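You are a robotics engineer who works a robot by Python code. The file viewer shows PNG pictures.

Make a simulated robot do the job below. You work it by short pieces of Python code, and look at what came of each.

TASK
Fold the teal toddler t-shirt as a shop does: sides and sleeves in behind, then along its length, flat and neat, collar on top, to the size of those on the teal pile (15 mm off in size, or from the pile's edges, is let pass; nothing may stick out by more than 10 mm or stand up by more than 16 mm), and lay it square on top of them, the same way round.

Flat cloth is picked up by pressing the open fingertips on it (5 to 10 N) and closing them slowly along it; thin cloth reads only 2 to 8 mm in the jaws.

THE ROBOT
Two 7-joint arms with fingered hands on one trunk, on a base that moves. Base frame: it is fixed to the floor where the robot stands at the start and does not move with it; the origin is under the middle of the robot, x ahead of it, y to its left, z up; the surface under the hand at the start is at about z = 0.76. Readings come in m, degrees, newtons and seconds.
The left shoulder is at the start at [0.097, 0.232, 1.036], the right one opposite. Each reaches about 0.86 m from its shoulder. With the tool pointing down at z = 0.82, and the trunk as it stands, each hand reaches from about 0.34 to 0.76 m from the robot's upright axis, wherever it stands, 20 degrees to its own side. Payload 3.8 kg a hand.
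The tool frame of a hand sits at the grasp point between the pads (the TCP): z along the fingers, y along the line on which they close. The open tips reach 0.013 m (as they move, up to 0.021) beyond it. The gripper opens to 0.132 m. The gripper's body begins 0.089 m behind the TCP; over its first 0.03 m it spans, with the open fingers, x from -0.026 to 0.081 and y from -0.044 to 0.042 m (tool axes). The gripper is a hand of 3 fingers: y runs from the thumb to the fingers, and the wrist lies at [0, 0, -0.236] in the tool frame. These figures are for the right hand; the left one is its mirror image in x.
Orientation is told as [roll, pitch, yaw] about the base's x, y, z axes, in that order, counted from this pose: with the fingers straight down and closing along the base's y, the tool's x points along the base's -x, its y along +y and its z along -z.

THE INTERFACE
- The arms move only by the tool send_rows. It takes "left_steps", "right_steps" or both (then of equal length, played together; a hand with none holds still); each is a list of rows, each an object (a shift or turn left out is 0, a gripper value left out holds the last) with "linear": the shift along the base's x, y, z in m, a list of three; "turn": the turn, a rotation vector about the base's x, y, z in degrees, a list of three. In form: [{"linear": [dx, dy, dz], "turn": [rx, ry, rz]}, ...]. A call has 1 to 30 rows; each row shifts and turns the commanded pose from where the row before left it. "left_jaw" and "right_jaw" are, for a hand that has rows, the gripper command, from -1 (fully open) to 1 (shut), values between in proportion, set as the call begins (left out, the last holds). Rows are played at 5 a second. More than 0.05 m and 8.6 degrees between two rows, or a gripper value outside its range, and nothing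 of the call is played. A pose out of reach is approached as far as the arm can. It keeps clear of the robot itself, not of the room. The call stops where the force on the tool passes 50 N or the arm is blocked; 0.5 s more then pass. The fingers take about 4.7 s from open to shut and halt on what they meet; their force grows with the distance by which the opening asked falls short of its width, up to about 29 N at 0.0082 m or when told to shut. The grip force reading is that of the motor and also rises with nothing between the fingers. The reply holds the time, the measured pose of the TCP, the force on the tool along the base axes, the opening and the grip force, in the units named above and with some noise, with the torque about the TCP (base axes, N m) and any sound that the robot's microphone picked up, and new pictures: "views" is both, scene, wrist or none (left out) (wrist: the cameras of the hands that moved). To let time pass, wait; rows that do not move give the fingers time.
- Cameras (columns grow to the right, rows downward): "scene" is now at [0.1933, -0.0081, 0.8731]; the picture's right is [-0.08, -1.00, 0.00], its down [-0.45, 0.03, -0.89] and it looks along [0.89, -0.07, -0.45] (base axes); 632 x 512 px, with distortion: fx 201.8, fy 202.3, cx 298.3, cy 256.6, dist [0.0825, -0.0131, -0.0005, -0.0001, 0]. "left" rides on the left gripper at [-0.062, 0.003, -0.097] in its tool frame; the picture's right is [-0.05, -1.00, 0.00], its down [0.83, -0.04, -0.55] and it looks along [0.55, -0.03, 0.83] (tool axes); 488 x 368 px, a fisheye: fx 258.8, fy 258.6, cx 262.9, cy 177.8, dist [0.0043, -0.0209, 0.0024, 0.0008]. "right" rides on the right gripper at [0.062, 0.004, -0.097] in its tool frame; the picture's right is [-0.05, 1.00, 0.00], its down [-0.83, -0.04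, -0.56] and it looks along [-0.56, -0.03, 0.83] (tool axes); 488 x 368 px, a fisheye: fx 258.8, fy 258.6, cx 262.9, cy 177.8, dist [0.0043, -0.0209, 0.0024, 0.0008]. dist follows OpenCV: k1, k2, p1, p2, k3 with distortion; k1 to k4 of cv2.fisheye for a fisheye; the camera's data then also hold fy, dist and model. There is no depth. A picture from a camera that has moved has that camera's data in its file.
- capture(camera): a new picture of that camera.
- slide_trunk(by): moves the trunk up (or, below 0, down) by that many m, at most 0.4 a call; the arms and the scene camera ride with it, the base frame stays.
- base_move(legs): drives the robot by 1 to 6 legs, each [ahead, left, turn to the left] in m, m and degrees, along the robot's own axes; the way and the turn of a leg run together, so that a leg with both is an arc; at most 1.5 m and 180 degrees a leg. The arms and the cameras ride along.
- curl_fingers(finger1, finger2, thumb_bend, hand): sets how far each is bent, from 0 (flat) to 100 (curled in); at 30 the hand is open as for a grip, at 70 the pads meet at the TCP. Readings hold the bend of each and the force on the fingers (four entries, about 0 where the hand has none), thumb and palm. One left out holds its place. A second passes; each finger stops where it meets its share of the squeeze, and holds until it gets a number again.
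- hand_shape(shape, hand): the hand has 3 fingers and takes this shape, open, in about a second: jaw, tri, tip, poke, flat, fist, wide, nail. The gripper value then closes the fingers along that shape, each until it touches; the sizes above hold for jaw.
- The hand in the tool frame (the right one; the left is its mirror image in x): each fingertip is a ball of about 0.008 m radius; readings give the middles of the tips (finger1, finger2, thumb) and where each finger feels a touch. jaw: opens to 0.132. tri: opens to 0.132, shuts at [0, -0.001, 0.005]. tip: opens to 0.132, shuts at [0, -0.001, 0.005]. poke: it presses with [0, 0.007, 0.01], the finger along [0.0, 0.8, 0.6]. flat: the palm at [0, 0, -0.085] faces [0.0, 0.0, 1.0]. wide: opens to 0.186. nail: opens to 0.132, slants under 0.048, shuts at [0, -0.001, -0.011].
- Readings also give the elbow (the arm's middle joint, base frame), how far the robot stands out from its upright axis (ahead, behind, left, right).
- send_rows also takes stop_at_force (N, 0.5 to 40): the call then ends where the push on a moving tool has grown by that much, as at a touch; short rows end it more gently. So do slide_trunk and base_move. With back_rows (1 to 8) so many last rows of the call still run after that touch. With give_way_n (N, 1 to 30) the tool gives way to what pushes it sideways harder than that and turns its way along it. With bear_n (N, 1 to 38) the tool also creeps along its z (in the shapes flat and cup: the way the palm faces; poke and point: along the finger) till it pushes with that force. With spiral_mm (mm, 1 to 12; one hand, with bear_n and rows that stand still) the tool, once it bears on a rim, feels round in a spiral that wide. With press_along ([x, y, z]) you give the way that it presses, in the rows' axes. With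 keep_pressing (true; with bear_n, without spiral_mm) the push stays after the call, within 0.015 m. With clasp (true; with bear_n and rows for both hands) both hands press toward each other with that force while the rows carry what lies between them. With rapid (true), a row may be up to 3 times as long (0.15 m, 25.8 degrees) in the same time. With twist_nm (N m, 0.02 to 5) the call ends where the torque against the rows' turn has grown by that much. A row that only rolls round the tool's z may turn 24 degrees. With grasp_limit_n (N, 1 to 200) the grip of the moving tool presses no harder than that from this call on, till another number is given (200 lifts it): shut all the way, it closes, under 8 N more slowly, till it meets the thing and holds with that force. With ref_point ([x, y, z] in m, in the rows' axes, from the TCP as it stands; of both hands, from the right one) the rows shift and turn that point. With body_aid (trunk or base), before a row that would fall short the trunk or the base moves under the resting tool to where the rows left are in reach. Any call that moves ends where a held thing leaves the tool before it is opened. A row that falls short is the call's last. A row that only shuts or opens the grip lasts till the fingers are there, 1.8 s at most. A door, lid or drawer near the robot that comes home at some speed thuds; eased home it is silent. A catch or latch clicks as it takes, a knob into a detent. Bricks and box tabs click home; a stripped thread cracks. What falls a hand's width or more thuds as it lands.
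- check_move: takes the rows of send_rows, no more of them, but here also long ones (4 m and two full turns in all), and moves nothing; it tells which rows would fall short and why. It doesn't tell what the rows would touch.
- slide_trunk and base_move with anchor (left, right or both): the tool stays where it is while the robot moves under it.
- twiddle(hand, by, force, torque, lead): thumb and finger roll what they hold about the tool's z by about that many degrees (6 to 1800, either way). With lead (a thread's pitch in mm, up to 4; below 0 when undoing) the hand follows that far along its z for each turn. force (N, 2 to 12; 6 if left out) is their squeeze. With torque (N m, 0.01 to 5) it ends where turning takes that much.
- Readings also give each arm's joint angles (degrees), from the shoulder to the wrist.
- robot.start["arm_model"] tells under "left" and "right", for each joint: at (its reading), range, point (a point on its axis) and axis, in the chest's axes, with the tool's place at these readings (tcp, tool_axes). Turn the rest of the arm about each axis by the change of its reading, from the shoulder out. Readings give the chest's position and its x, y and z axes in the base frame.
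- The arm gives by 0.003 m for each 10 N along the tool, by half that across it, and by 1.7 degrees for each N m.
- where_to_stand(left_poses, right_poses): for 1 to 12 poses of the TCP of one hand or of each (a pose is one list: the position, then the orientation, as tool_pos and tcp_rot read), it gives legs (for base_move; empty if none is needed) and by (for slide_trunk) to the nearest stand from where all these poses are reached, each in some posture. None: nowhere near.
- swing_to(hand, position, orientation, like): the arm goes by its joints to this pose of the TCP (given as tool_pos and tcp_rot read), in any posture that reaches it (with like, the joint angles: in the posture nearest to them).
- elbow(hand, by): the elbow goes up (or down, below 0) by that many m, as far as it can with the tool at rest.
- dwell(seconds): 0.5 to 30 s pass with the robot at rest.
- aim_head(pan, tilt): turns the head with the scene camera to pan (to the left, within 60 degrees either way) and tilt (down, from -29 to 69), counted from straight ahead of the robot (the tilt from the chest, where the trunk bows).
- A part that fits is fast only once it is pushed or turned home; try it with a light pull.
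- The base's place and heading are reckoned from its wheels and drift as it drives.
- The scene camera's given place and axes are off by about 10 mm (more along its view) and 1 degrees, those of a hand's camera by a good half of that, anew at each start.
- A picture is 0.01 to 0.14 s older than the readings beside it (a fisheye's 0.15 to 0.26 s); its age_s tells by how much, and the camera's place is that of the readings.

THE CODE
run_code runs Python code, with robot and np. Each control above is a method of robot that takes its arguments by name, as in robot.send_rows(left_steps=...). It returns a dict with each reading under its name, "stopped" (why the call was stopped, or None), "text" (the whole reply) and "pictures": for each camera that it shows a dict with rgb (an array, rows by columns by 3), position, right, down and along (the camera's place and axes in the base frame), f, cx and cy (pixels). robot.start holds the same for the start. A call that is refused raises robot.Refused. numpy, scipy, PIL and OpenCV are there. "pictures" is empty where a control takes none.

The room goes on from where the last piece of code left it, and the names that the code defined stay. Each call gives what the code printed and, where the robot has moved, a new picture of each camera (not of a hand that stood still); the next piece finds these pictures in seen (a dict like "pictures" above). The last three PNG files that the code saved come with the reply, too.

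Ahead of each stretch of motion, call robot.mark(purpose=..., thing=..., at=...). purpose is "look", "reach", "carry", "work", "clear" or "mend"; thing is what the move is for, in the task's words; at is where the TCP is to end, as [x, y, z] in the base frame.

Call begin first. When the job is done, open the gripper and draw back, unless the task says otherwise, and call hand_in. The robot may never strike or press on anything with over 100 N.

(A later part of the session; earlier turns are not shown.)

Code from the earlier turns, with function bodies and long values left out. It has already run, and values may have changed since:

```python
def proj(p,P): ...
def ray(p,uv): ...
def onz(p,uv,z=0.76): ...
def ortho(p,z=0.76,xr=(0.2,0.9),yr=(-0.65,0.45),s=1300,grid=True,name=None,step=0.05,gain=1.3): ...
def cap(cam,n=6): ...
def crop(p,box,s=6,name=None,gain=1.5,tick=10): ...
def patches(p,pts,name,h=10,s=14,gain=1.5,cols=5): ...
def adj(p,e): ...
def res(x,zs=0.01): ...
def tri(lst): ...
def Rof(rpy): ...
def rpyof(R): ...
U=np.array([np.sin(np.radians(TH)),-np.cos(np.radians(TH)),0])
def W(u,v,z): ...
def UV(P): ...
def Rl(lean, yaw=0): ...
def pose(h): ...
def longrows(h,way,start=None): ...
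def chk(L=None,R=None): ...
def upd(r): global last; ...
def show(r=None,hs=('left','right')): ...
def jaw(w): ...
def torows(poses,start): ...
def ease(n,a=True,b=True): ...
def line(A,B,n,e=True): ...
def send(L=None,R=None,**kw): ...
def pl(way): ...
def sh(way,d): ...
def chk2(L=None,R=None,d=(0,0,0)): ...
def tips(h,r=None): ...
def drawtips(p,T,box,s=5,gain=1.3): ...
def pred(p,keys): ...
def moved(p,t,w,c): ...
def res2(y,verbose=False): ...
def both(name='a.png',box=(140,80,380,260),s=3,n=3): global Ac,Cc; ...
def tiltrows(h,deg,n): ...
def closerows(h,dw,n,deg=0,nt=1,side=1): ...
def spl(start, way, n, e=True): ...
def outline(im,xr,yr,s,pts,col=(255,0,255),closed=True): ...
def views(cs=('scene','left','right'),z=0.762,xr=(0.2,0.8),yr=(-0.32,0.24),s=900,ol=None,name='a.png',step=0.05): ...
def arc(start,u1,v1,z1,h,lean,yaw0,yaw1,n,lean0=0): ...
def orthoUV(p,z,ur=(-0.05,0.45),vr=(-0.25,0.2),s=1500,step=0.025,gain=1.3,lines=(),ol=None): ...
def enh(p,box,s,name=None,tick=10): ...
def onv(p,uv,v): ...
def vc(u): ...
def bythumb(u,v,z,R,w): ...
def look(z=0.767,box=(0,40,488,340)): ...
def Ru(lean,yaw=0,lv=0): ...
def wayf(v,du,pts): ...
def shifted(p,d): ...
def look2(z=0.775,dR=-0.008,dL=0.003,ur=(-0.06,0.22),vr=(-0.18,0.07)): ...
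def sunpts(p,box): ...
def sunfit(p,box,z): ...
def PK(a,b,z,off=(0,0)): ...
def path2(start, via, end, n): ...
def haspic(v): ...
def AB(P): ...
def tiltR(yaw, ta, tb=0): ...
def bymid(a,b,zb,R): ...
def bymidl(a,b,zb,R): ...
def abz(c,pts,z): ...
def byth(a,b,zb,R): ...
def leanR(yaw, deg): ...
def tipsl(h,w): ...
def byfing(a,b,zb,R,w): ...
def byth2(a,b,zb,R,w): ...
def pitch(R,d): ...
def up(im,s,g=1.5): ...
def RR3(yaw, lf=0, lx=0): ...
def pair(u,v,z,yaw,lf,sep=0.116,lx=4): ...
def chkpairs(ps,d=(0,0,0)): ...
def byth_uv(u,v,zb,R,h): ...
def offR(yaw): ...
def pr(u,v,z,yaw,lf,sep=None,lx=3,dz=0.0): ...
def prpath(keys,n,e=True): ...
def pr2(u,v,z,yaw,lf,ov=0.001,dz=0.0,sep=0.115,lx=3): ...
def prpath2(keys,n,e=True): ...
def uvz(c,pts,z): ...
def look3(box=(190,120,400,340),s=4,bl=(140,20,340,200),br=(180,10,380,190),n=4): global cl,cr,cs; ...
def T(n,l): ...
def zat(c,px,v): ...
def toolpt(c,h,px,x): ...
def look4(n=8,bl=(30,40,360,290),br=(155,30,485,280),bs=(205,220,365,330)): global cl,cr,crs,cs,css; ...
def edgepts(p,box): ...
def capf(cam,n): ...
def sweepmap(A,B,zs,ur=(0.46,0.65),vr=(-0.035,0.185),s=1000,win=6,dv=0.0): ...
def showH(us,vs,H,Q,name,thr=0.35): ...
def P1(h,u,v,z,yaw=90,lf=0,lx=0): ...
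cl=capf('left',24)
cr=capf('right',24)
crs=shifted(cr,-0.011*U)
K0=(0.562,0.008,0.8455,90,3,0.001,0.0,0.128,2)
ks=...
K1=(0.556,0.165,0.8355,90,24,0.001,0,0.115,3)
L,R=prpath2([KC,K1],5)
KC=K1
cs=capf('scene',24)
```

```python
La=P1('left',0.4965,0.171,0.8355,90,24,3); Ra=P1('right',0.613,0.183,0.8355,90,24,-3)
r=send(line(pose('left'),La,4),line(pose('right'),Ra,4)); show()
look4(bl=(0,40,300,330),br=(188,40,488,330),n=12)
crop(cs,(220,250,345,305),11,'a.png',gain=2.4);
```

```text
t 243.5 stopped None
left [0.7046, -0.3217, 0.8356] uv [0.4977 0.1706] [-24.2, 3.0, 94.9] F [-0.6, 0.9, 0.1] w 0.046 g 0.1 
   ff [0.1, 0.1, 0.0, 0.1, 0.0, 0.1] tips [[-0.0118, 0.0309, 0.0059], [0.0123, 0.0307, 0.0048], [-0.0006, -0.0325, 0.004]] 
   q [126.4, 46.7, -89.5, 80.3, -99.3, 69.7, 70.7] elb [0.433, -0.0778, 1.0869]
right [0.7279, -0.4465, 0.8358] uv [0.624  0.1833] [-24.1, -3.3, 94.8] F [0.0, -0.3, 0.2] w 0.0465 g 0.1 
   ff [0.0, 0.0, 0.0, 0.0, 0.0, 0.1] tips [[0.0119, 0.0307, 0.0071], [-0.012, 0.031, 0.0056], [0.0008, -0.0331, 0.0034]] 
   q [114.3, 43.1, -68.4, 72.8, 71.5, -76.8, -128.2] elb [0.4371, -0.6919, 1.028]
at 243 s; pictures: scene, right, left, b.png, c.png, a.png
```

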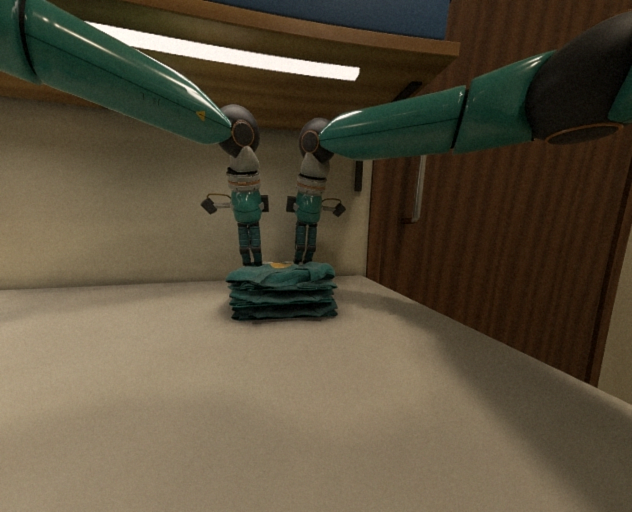

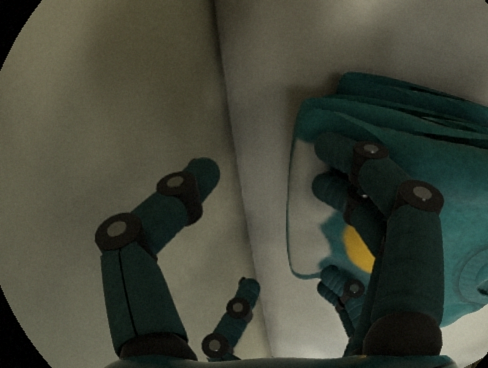

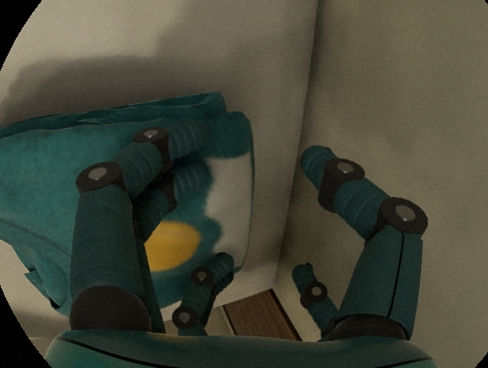

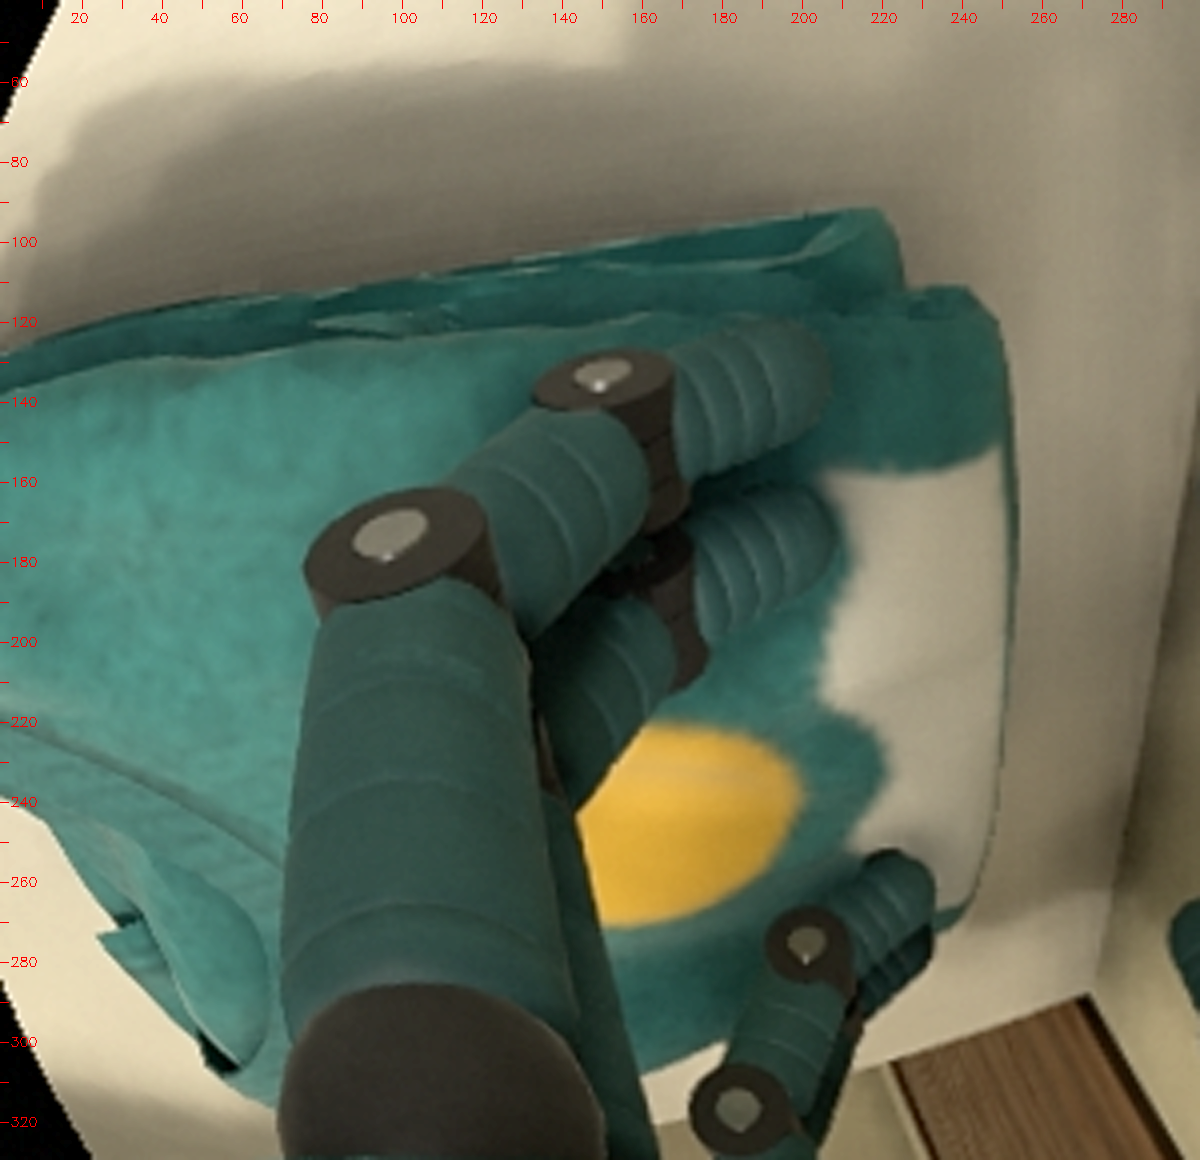

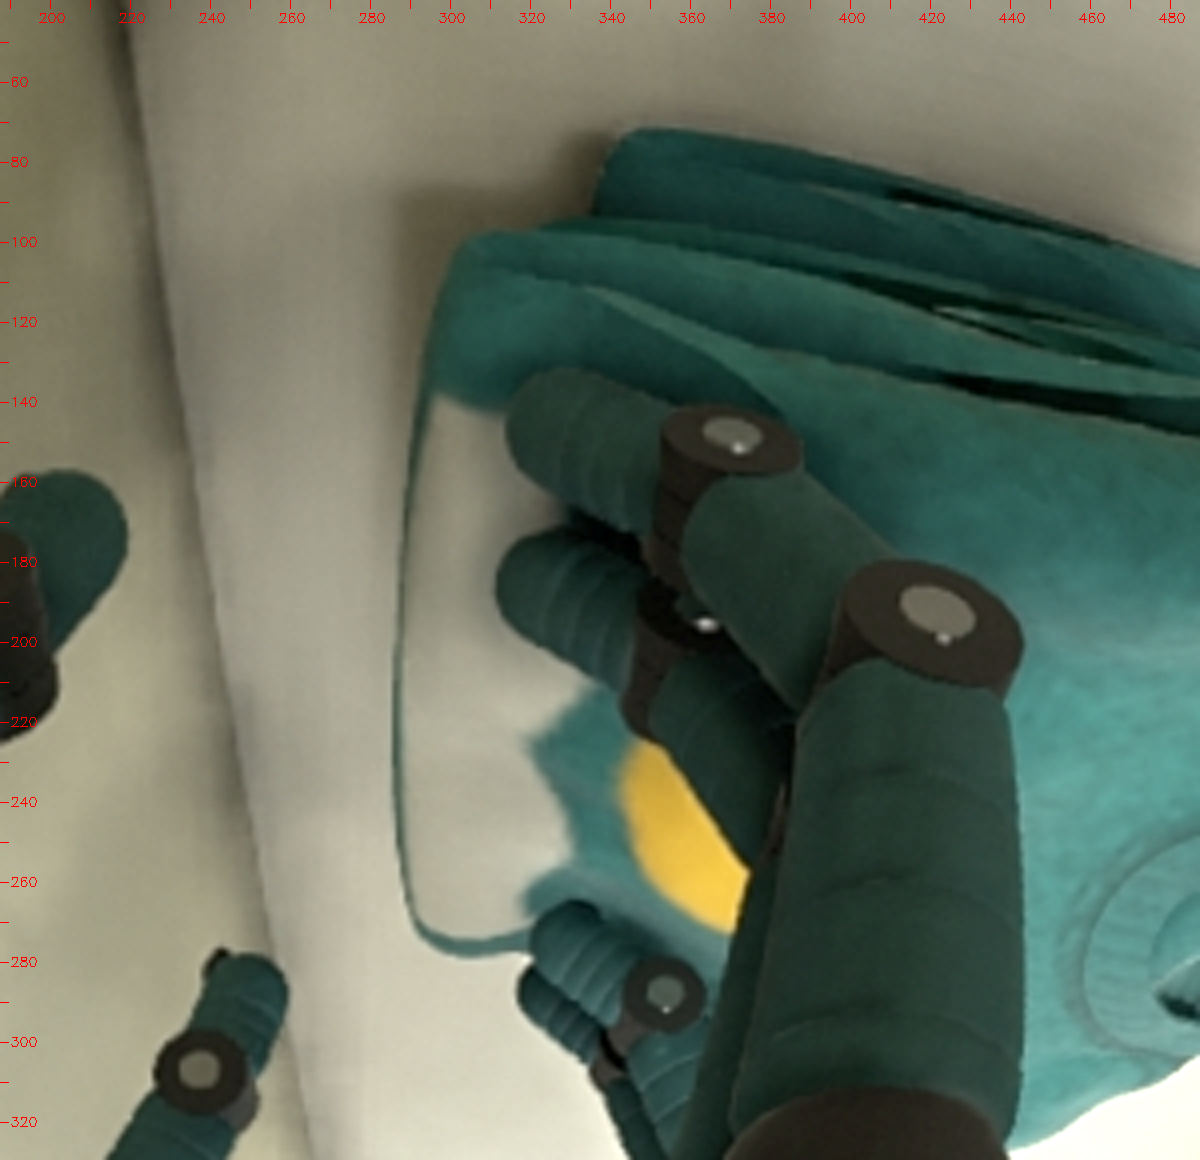

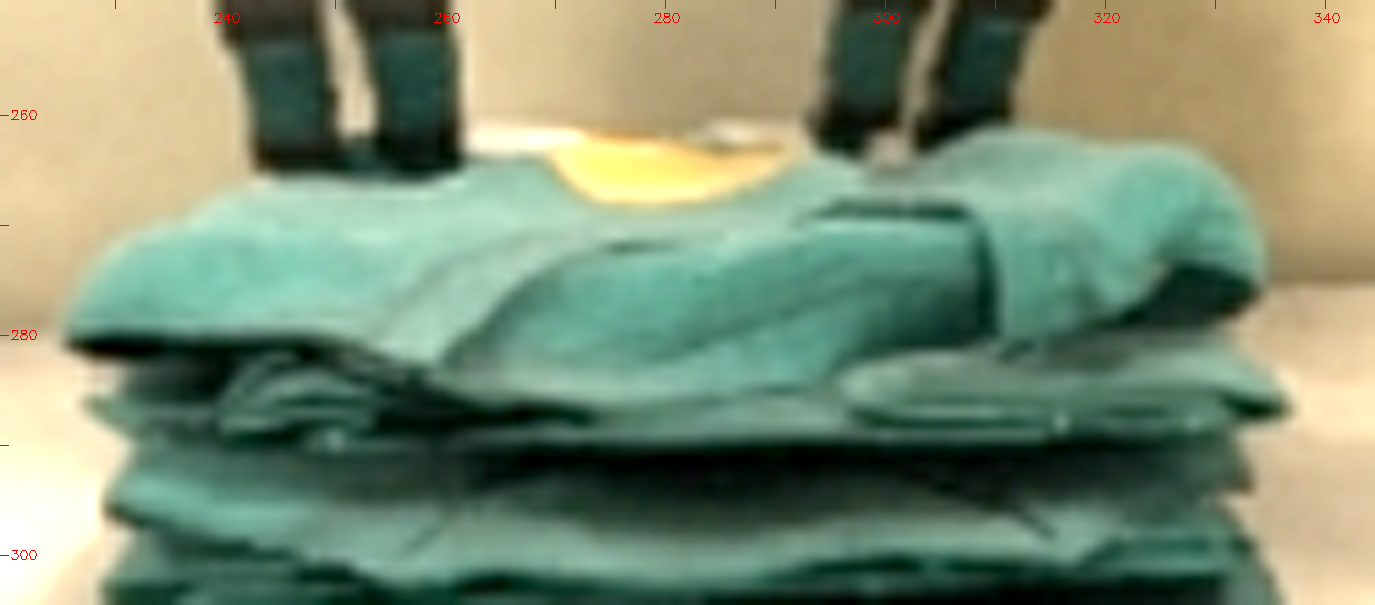

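```python
robot.mark(purpose='work',thing='teal t-shirt',at=[float(a) for a in W(0.4965,0.172,0.829)])
La=P1('left',0.4965,0.172,0.8285,90,24,3); Ra=P1('right',0.613,0.184,0.829,90,24,-3)
r=send(line(pose('left'),La,2)+[La]*3,line(pose('right'),Ra,2)+[Ra]*3); show()
robot.mark(purpose='mend',thing='teal t-shirt',at=[float(a) for a in W(0.62,0.04,0.87)])
way=[P1('right',0.614,0.180,0.852,90,24,-3),P1('right',0.617,0.150,0.868,90,25,-4),P1('right',0.620,0.090,0.876,90,26,-5),P1('right',0.620,0.045,0.876,90,24,-5)]
r=send(None,spl(pose('right'),way,10)); show()
look4(bl=(0,40,300,330),br=(130,40,430,300),n=12)
crop(cs,(220,250,345,305),11,'a.png',gain=2.4);
```

```text
t 244.8 stopped None
left [0.7055, -0.3207, 0.8309] uv [0.4968 0.1715] [-23.6, 3.1, 94.8] F [-2.0, 0.2, 3.9] w 0.0457 g 0.1 
   ff [0.1, 0.0, 0.1, 0.0, 0.0, 0.0] tips [[-0.0123, 0.0299, 0.0042], [0.0117, 0.0297, 0.0052], [-0.0006, -0.0325, 0.004]] 
   q [125.8, 46.4, -89.4, 79.4, -99.0, 69.3, 69.9] elb [0.4339, -0.078, 1.0838]
right [0.7289, -0.4464, 0.8308] uv [0.624  0.1843] [-23.9, -2.9, 94.8] F [-1.2, 0.0, 3.9] w 0.0465 g 0.1 
   ff [0.0, 0.0, 0.0, 0.0, 0.0, 0.1] tips [[0.0116, 0.0299, 0.0047], [-0.012, 0.031, 0.0056], [0.0008, -0.0331, 0.0034]] 
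   q [114.1, 42.4, -68.7, 71.8, 71.2, -76.7, -128.6] elb [0.4379, -0.689, 1.0259]
t 248.0 stopped None
left [0.706, -0.3209, 0.8312] uv [0.497 0.172] [-23.6, 3.2, 94.8] F [-1.2, -0.2, 4.3] w 0.046 g 0.0 
   ff [0.0, 0.0, 0.0, 0.0, 0.1, 0.0] tips [[-0.0121, 0.031, 0.005], [0.0116, 0.0313, 0.0047], [-0.0006, -0.0325, 0.004]] 
   q [125.8, 46.4, -89.4, 79.4, -99.0, 69.3, 69.9] elb [0.4339, -0.078, 1.0838]
right [0.5931, -0.4645, 0.8737] uv [0.6307 0.0475] [-24.0, -5.1, 94.5] F [0.1, 0.3, -0.5] w 0.047 g 0.1 
   ff [0.0, 0.0, 0.1, 0.0, 0.0, 0.0] tips [[0.012, 0.0312, 0.0046], [-0.012, 0.031, 0.0056], [0.0008, -0.0331, 0.0034]] 
   q [112.9, 58.7, -64.3, 110.2, 74.4, -85.1, -106.5] elb [0.4059, -0.7731, 1.0492]
at 248 s; pictures: scene, right, left, b.png, c.png, a.png
```

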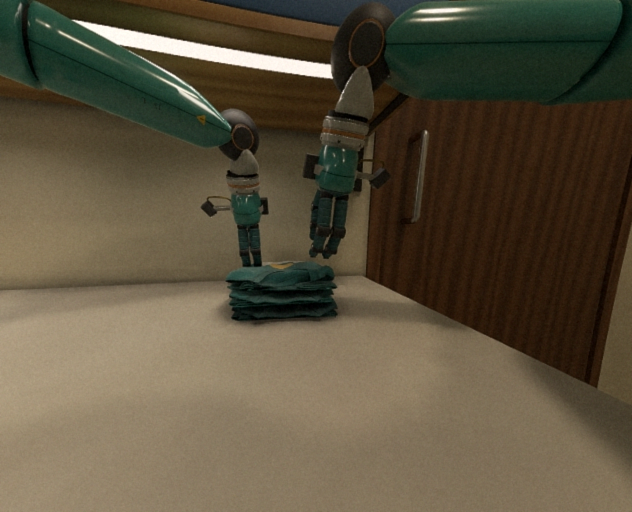

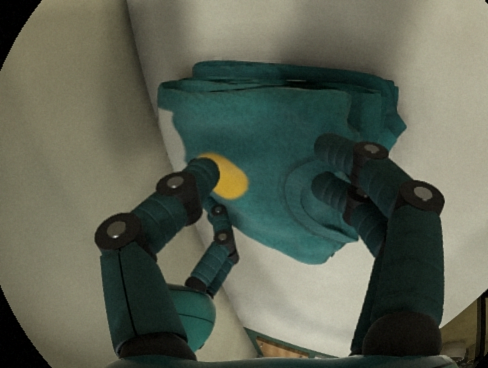

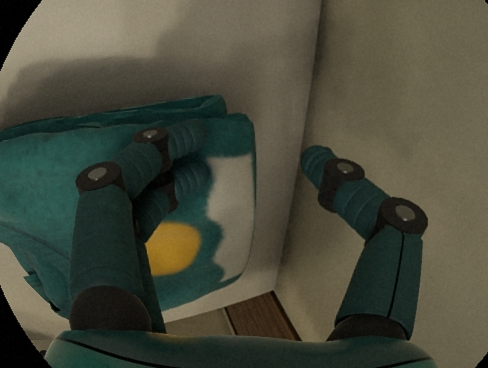

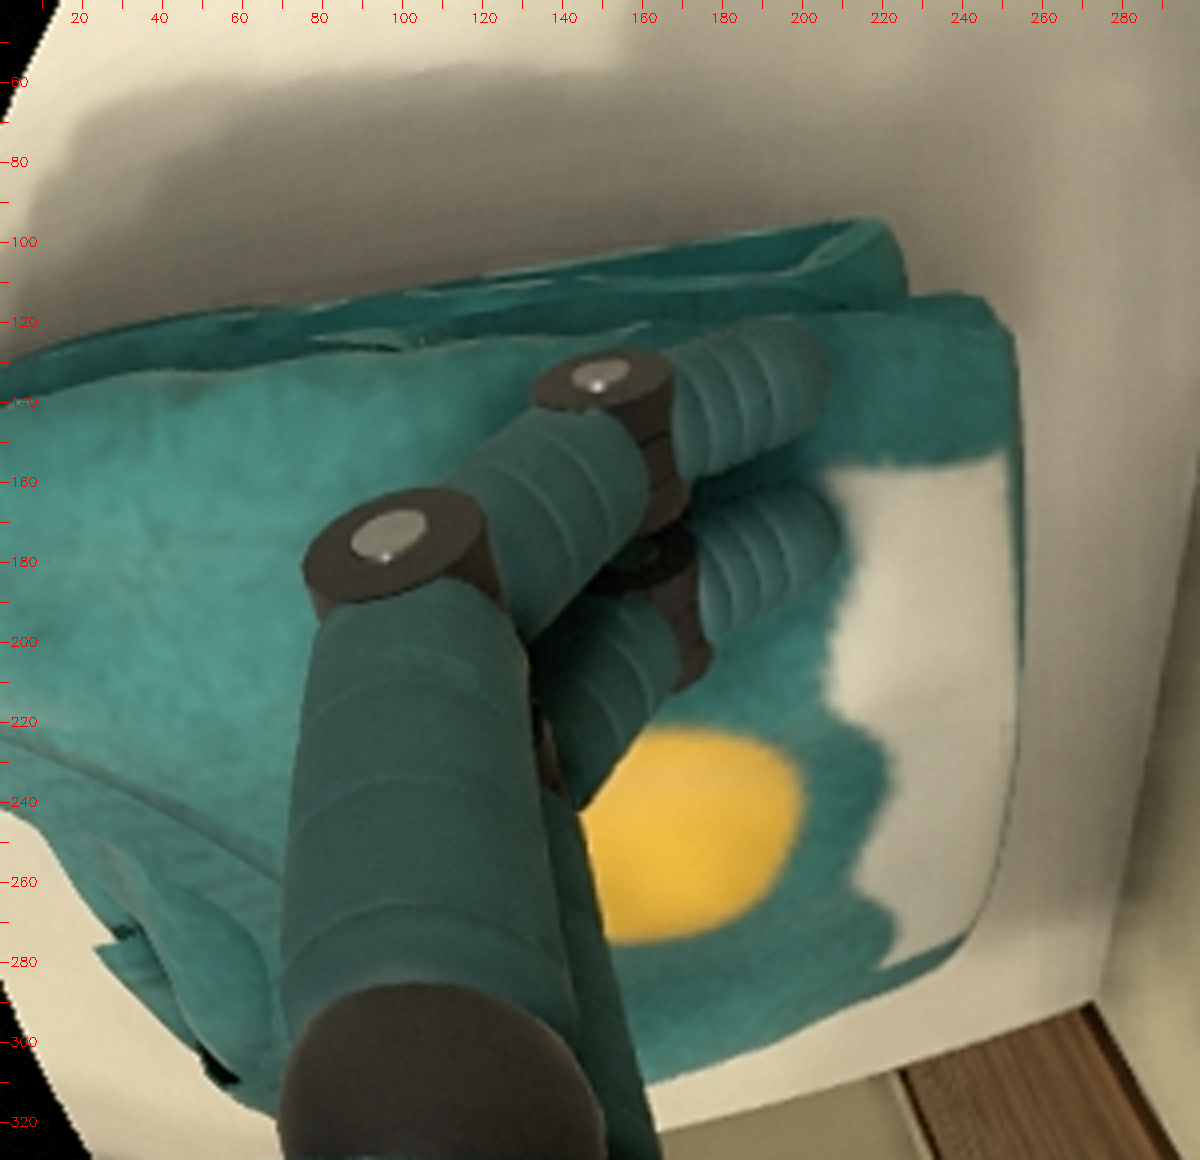

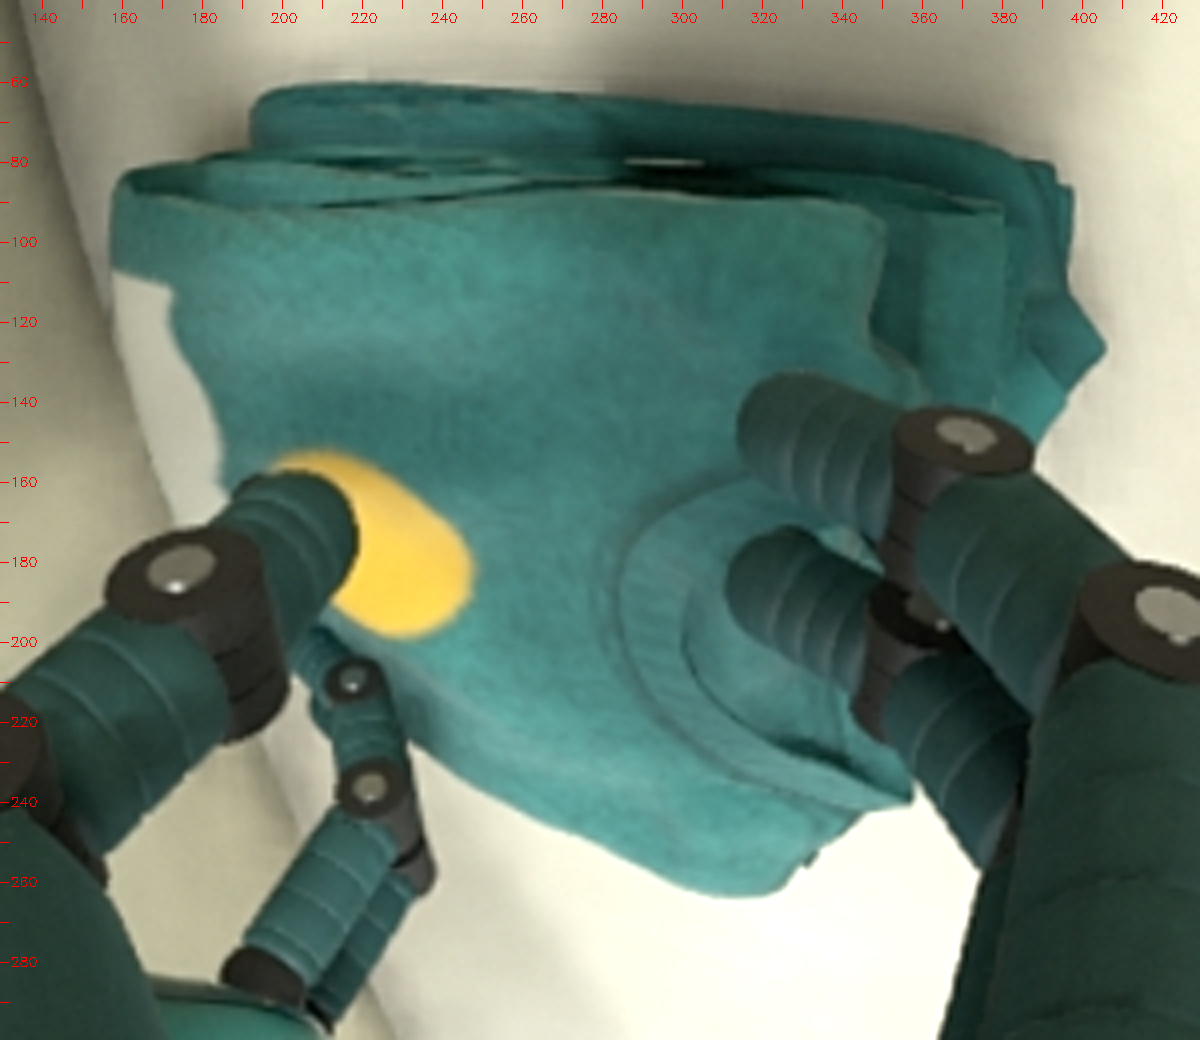

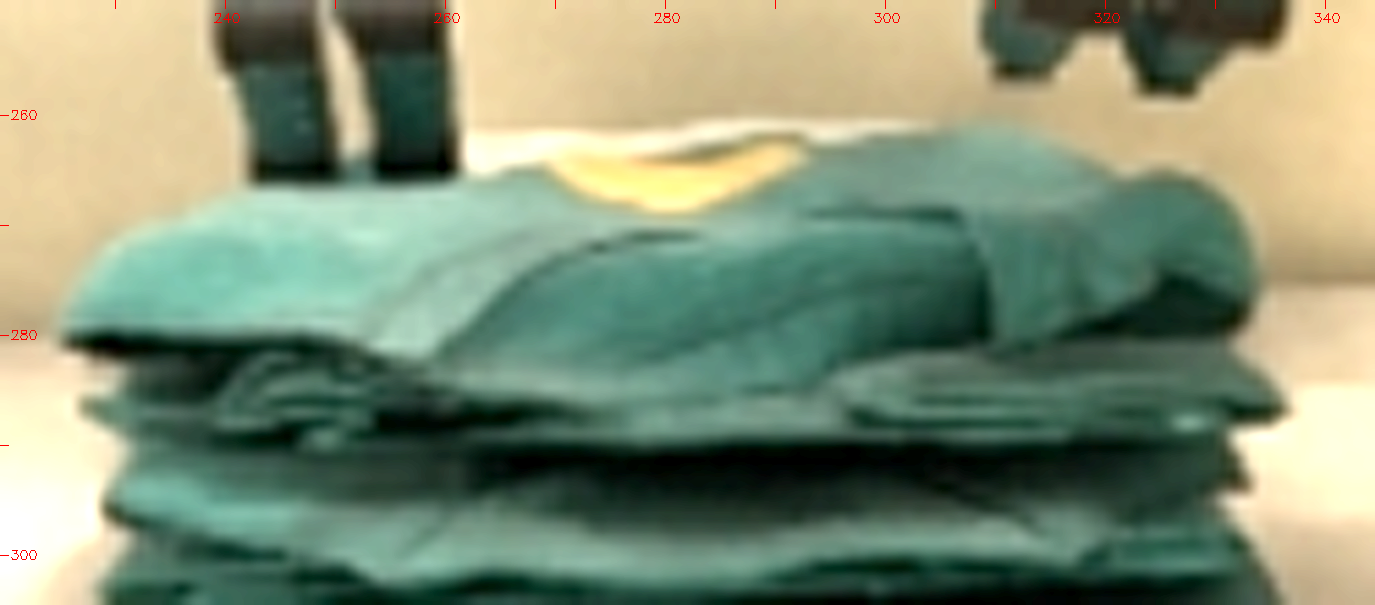

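```python
cs=capf('scene',24); cr=capf('right',24); css=shifted(cs,-0.006*U); crs=shifted(cr,-0.011*U)
T('tipL',[(css,(259,283.5)),(crs,(358,239))])
T('shR',[(css,(333,279)),(crs,(348,93))])
T('junction R',[(css,(319,278)),(crs,(360,138))])
T('hemR',[(css,(337,286.5)),(crs,(380,91))])
T('neck front',[(css,(283,270)),(crs,(284,190))])
T('sun near',[(css,(280,269)),(crs,(248,184))])
for px,v in [((311,282),0.0),((311,282),0.01),((311,282),0.02),((308,269),0.025),((325,265.5),0.03),((310,261.5),0.09),((250,266.5),0.08),((250,270),0.03)]: print(px,zat(css,px,v))
crop(cr,(290,70,420,260),6,'c.png',gain=2.3);
```

```text
tipL [ 0.5158 -0.0068] 0.8157 [[-0.1, -0.1], [0.1, -0.2]]
shR [0.6421 0.0183] 0.8113 [[0.2, 0.1], [-0.3, 0.6]]
junction R [0.6144 0.0078] 0.8164 [[0.4, 0.2], [-0.5, 1.0]]
hemR [ 0.6432 -0.0011] 0.8034 [[0.6, 0.2], [-0.8, 1.4]]
neck front [0.5588 0.0608] 0.8202 [[0.4, 0.4], [-0.5, 1.1]]
sun near [0.5548 0.0949] 0.8163 [[-0.1, -0.1], [0.1, -0.3]]
(311, 282) [0.5984 0.     0.8127]
(311, 282) [0.6007 0.01   0.8099]
(311, 282) [0.6029 0.02   0.8071]
(308, 269) [0.5985 0.025  0.829 ]
(325, 265.5) [0.6303 0.03   0.8334]
(310, 261.5) [0.6164 0.09   0.831 ]
(250, 266.5) [0.4968 0.08   0.8257]
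(250, 270) [0.5004 0.03   0.8292]
at 248 s; pictures: c.png
```

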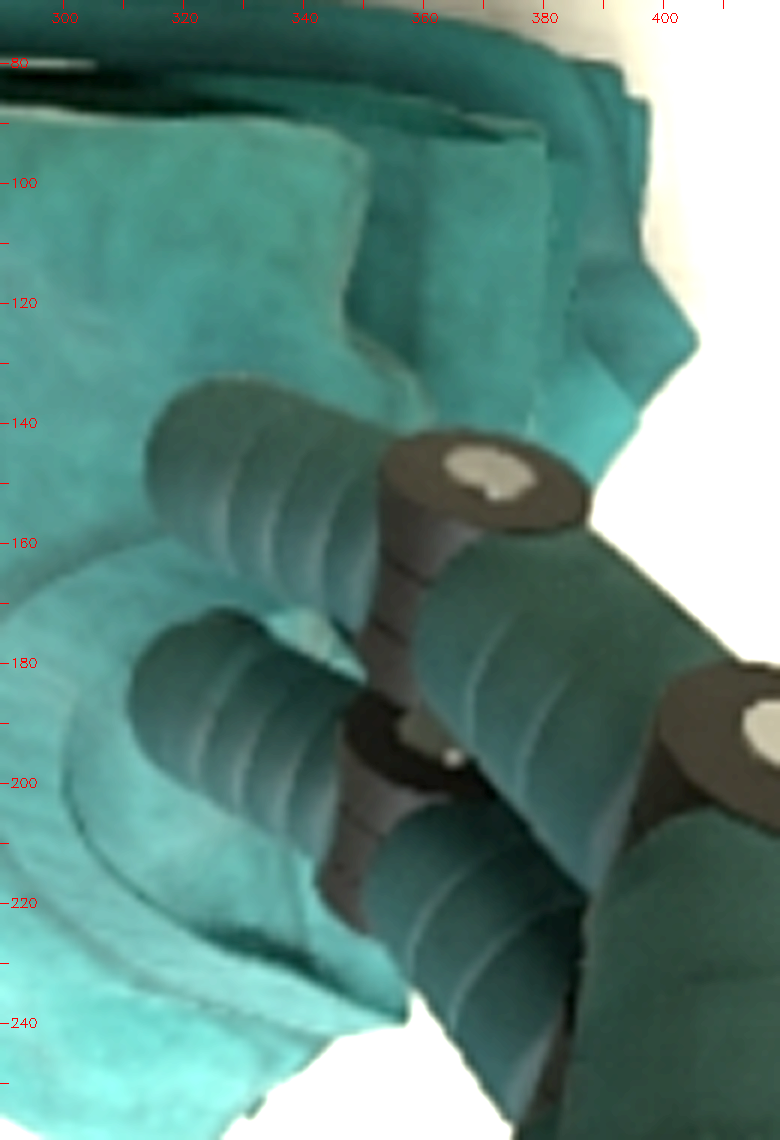

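```python
def F1(h,u,v,z,yaw=90,lf=30,lx=0,w=0.046):
    # pose that puts the middle between the two fingertips at (u,v,z)
    p,R=P1(h,u,v,z,yaw,lf,lx); return (p-R@np.array([0,0.008+w/2,0.005]),R)
way=[F1('right',0.597,-0.002,0.848,90,28,-1),F1('right',0.592,-0.002,0.836),F1('right',0.591,0.010,0.828),F1('right',0.591,0.025,0.8165)]
robot.mark(purpose='mend',thing='teal t-shirt',at=[float(a) for a in way[-1][0]])
r=send(None,spl(pose('right'),way,9)); show(hs=('right',))
look4(bl=(0,40,300,330),br=(130,40,430,300),n=12)
crop(cs,(220,250,345,305),11,'a.png',gain=2.4); crop(cr,(250,80,440,290),6,'c.png',gain=2.2);
```

```text
t 250.2 stopped None
right [0.5932, -0.4354, 0.8362] uv [0.6017 0.05  ] [-29.9, 0.3, 94.8] F [0.0, -0.2, 0.3] w 0.047 g 0.0 
   ff [0.1, 0.1, 0.1, 0.0, 0.0, 0.0] tips [[0.012, 0.0312, 0.0046], [-0.012, 0.031, 0.0056], [0.0008, -0.0331, 0.0034]] 
   q [112.5, 51.5, -70.4, 112.0, 61.7, -87.0, -99.2] elb [0.4233, -0.7381, 1.0309]
at 250 s; pictures: scene, right, b.png, a.png, c.png
```

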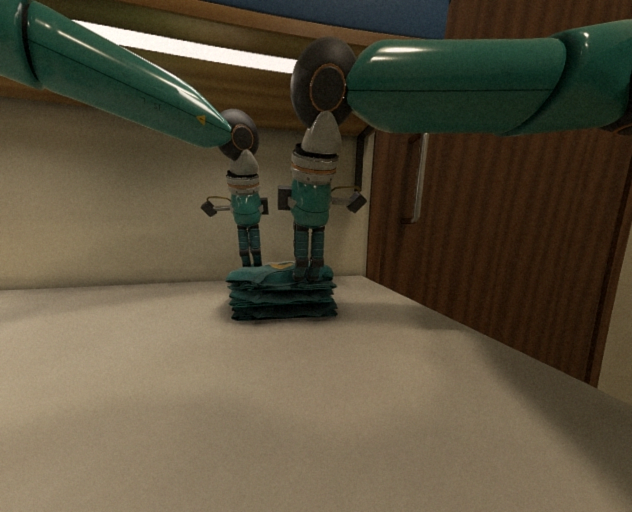

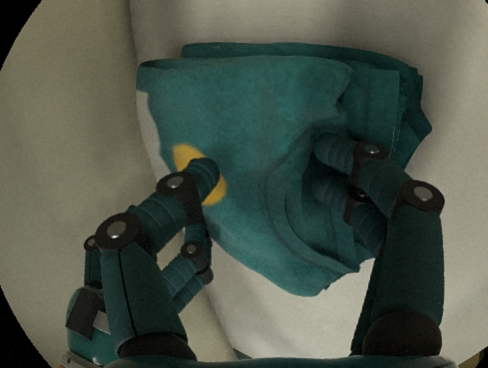

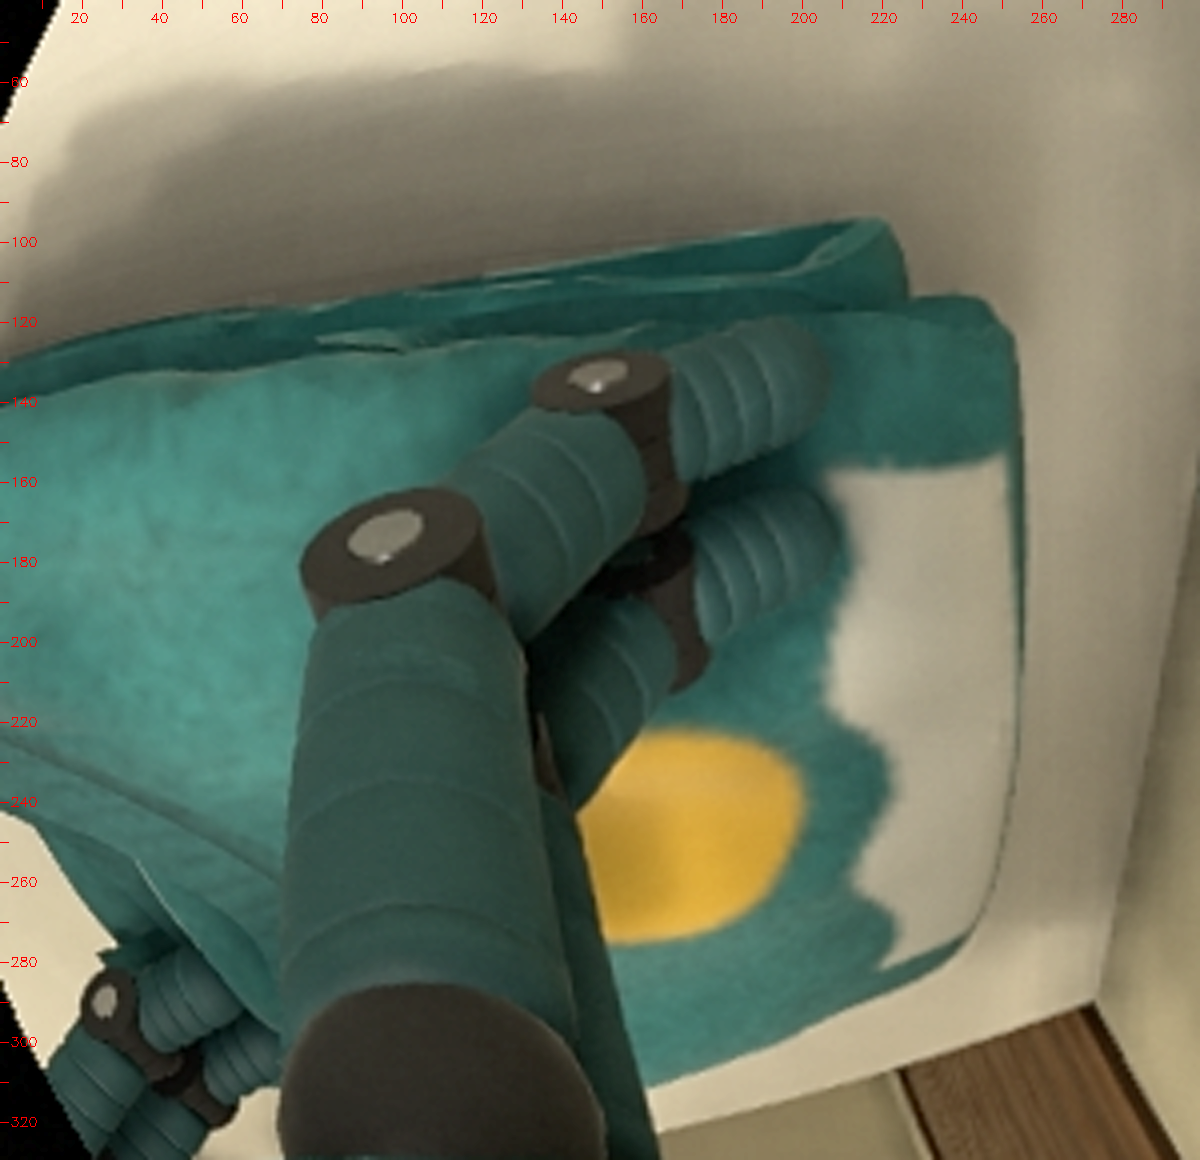

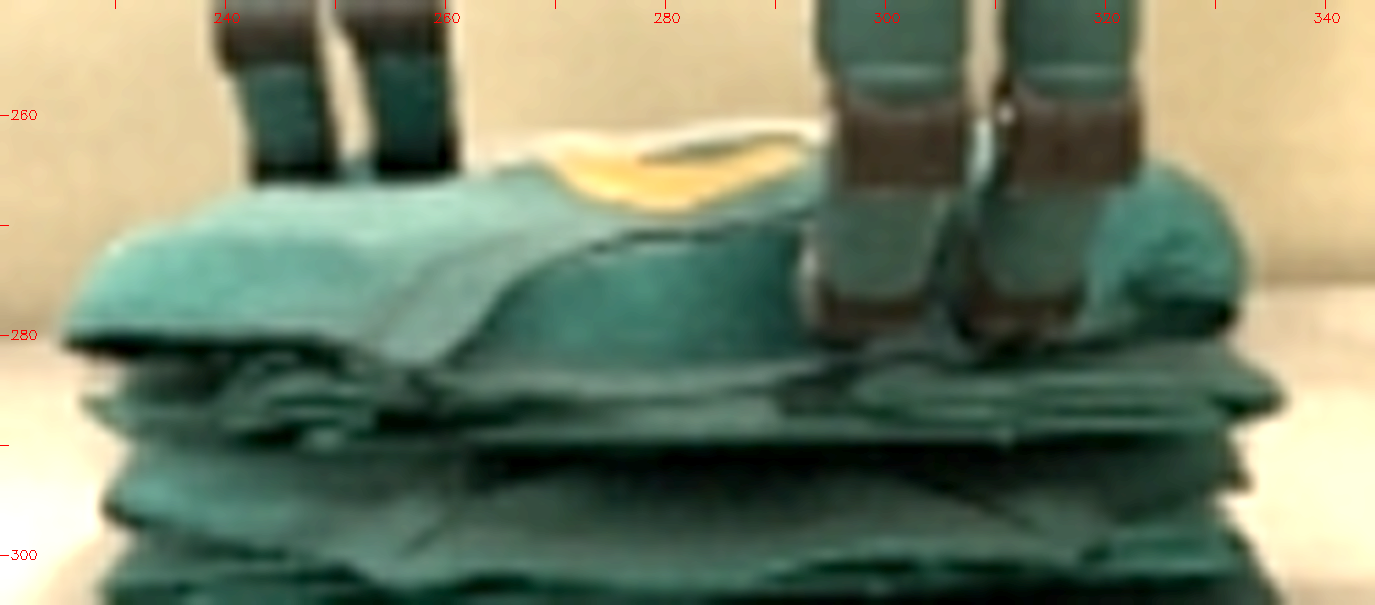

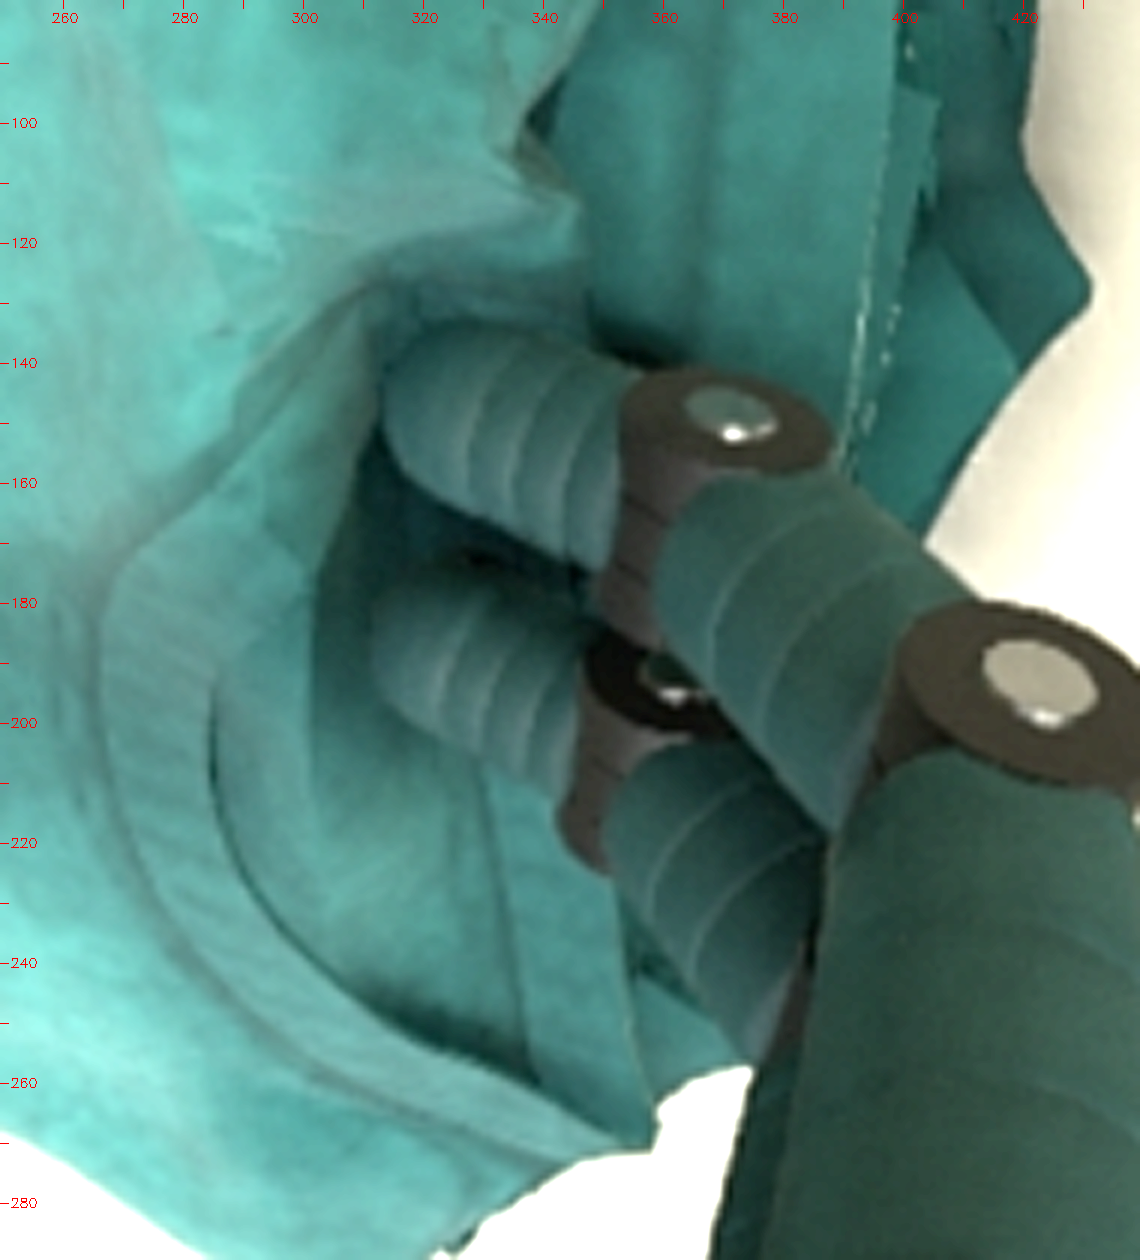

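```python
way=[F1('right',0.591,0.0225,0.8145),F1('right',0.592,0.002,0.8142)]
r=send(None,spl(pose('right'),way,6)); show(hs=('right',))
look4(bl=(0,40,300,330),br=(130,40,430,300),n=12)
crop(cs,(220,250,345,305),11,'a.png',gain=2.4); crop(cr,(230,50,420,290),5,'c.png',gain=2.2);
```

```text
t 252.0 stopped None
right [0.5708, -0.4387, 0.8344] uv [0.6031 0.0274] [-30.1, -0.3, 94.8] F [0.6, -0.2, -0.1] w 0.0473 g 0.0 
   ff [0.0, 0.1, 0.0, 0.0, 0.0, 0.0] tips [[0.012, 0.0312, 0.0046], [-0.012, 0.031, 0.0056], [0.0008, -0.0331, 0.0034]] 
   q [111.7, 53.0, -70.1, 117.4, 61.3, -88.3, -95.6] elb [0.419, -0.7459, 1.03]
at 252 s; pictures: scene, right, b.png, a.png, c.png
```

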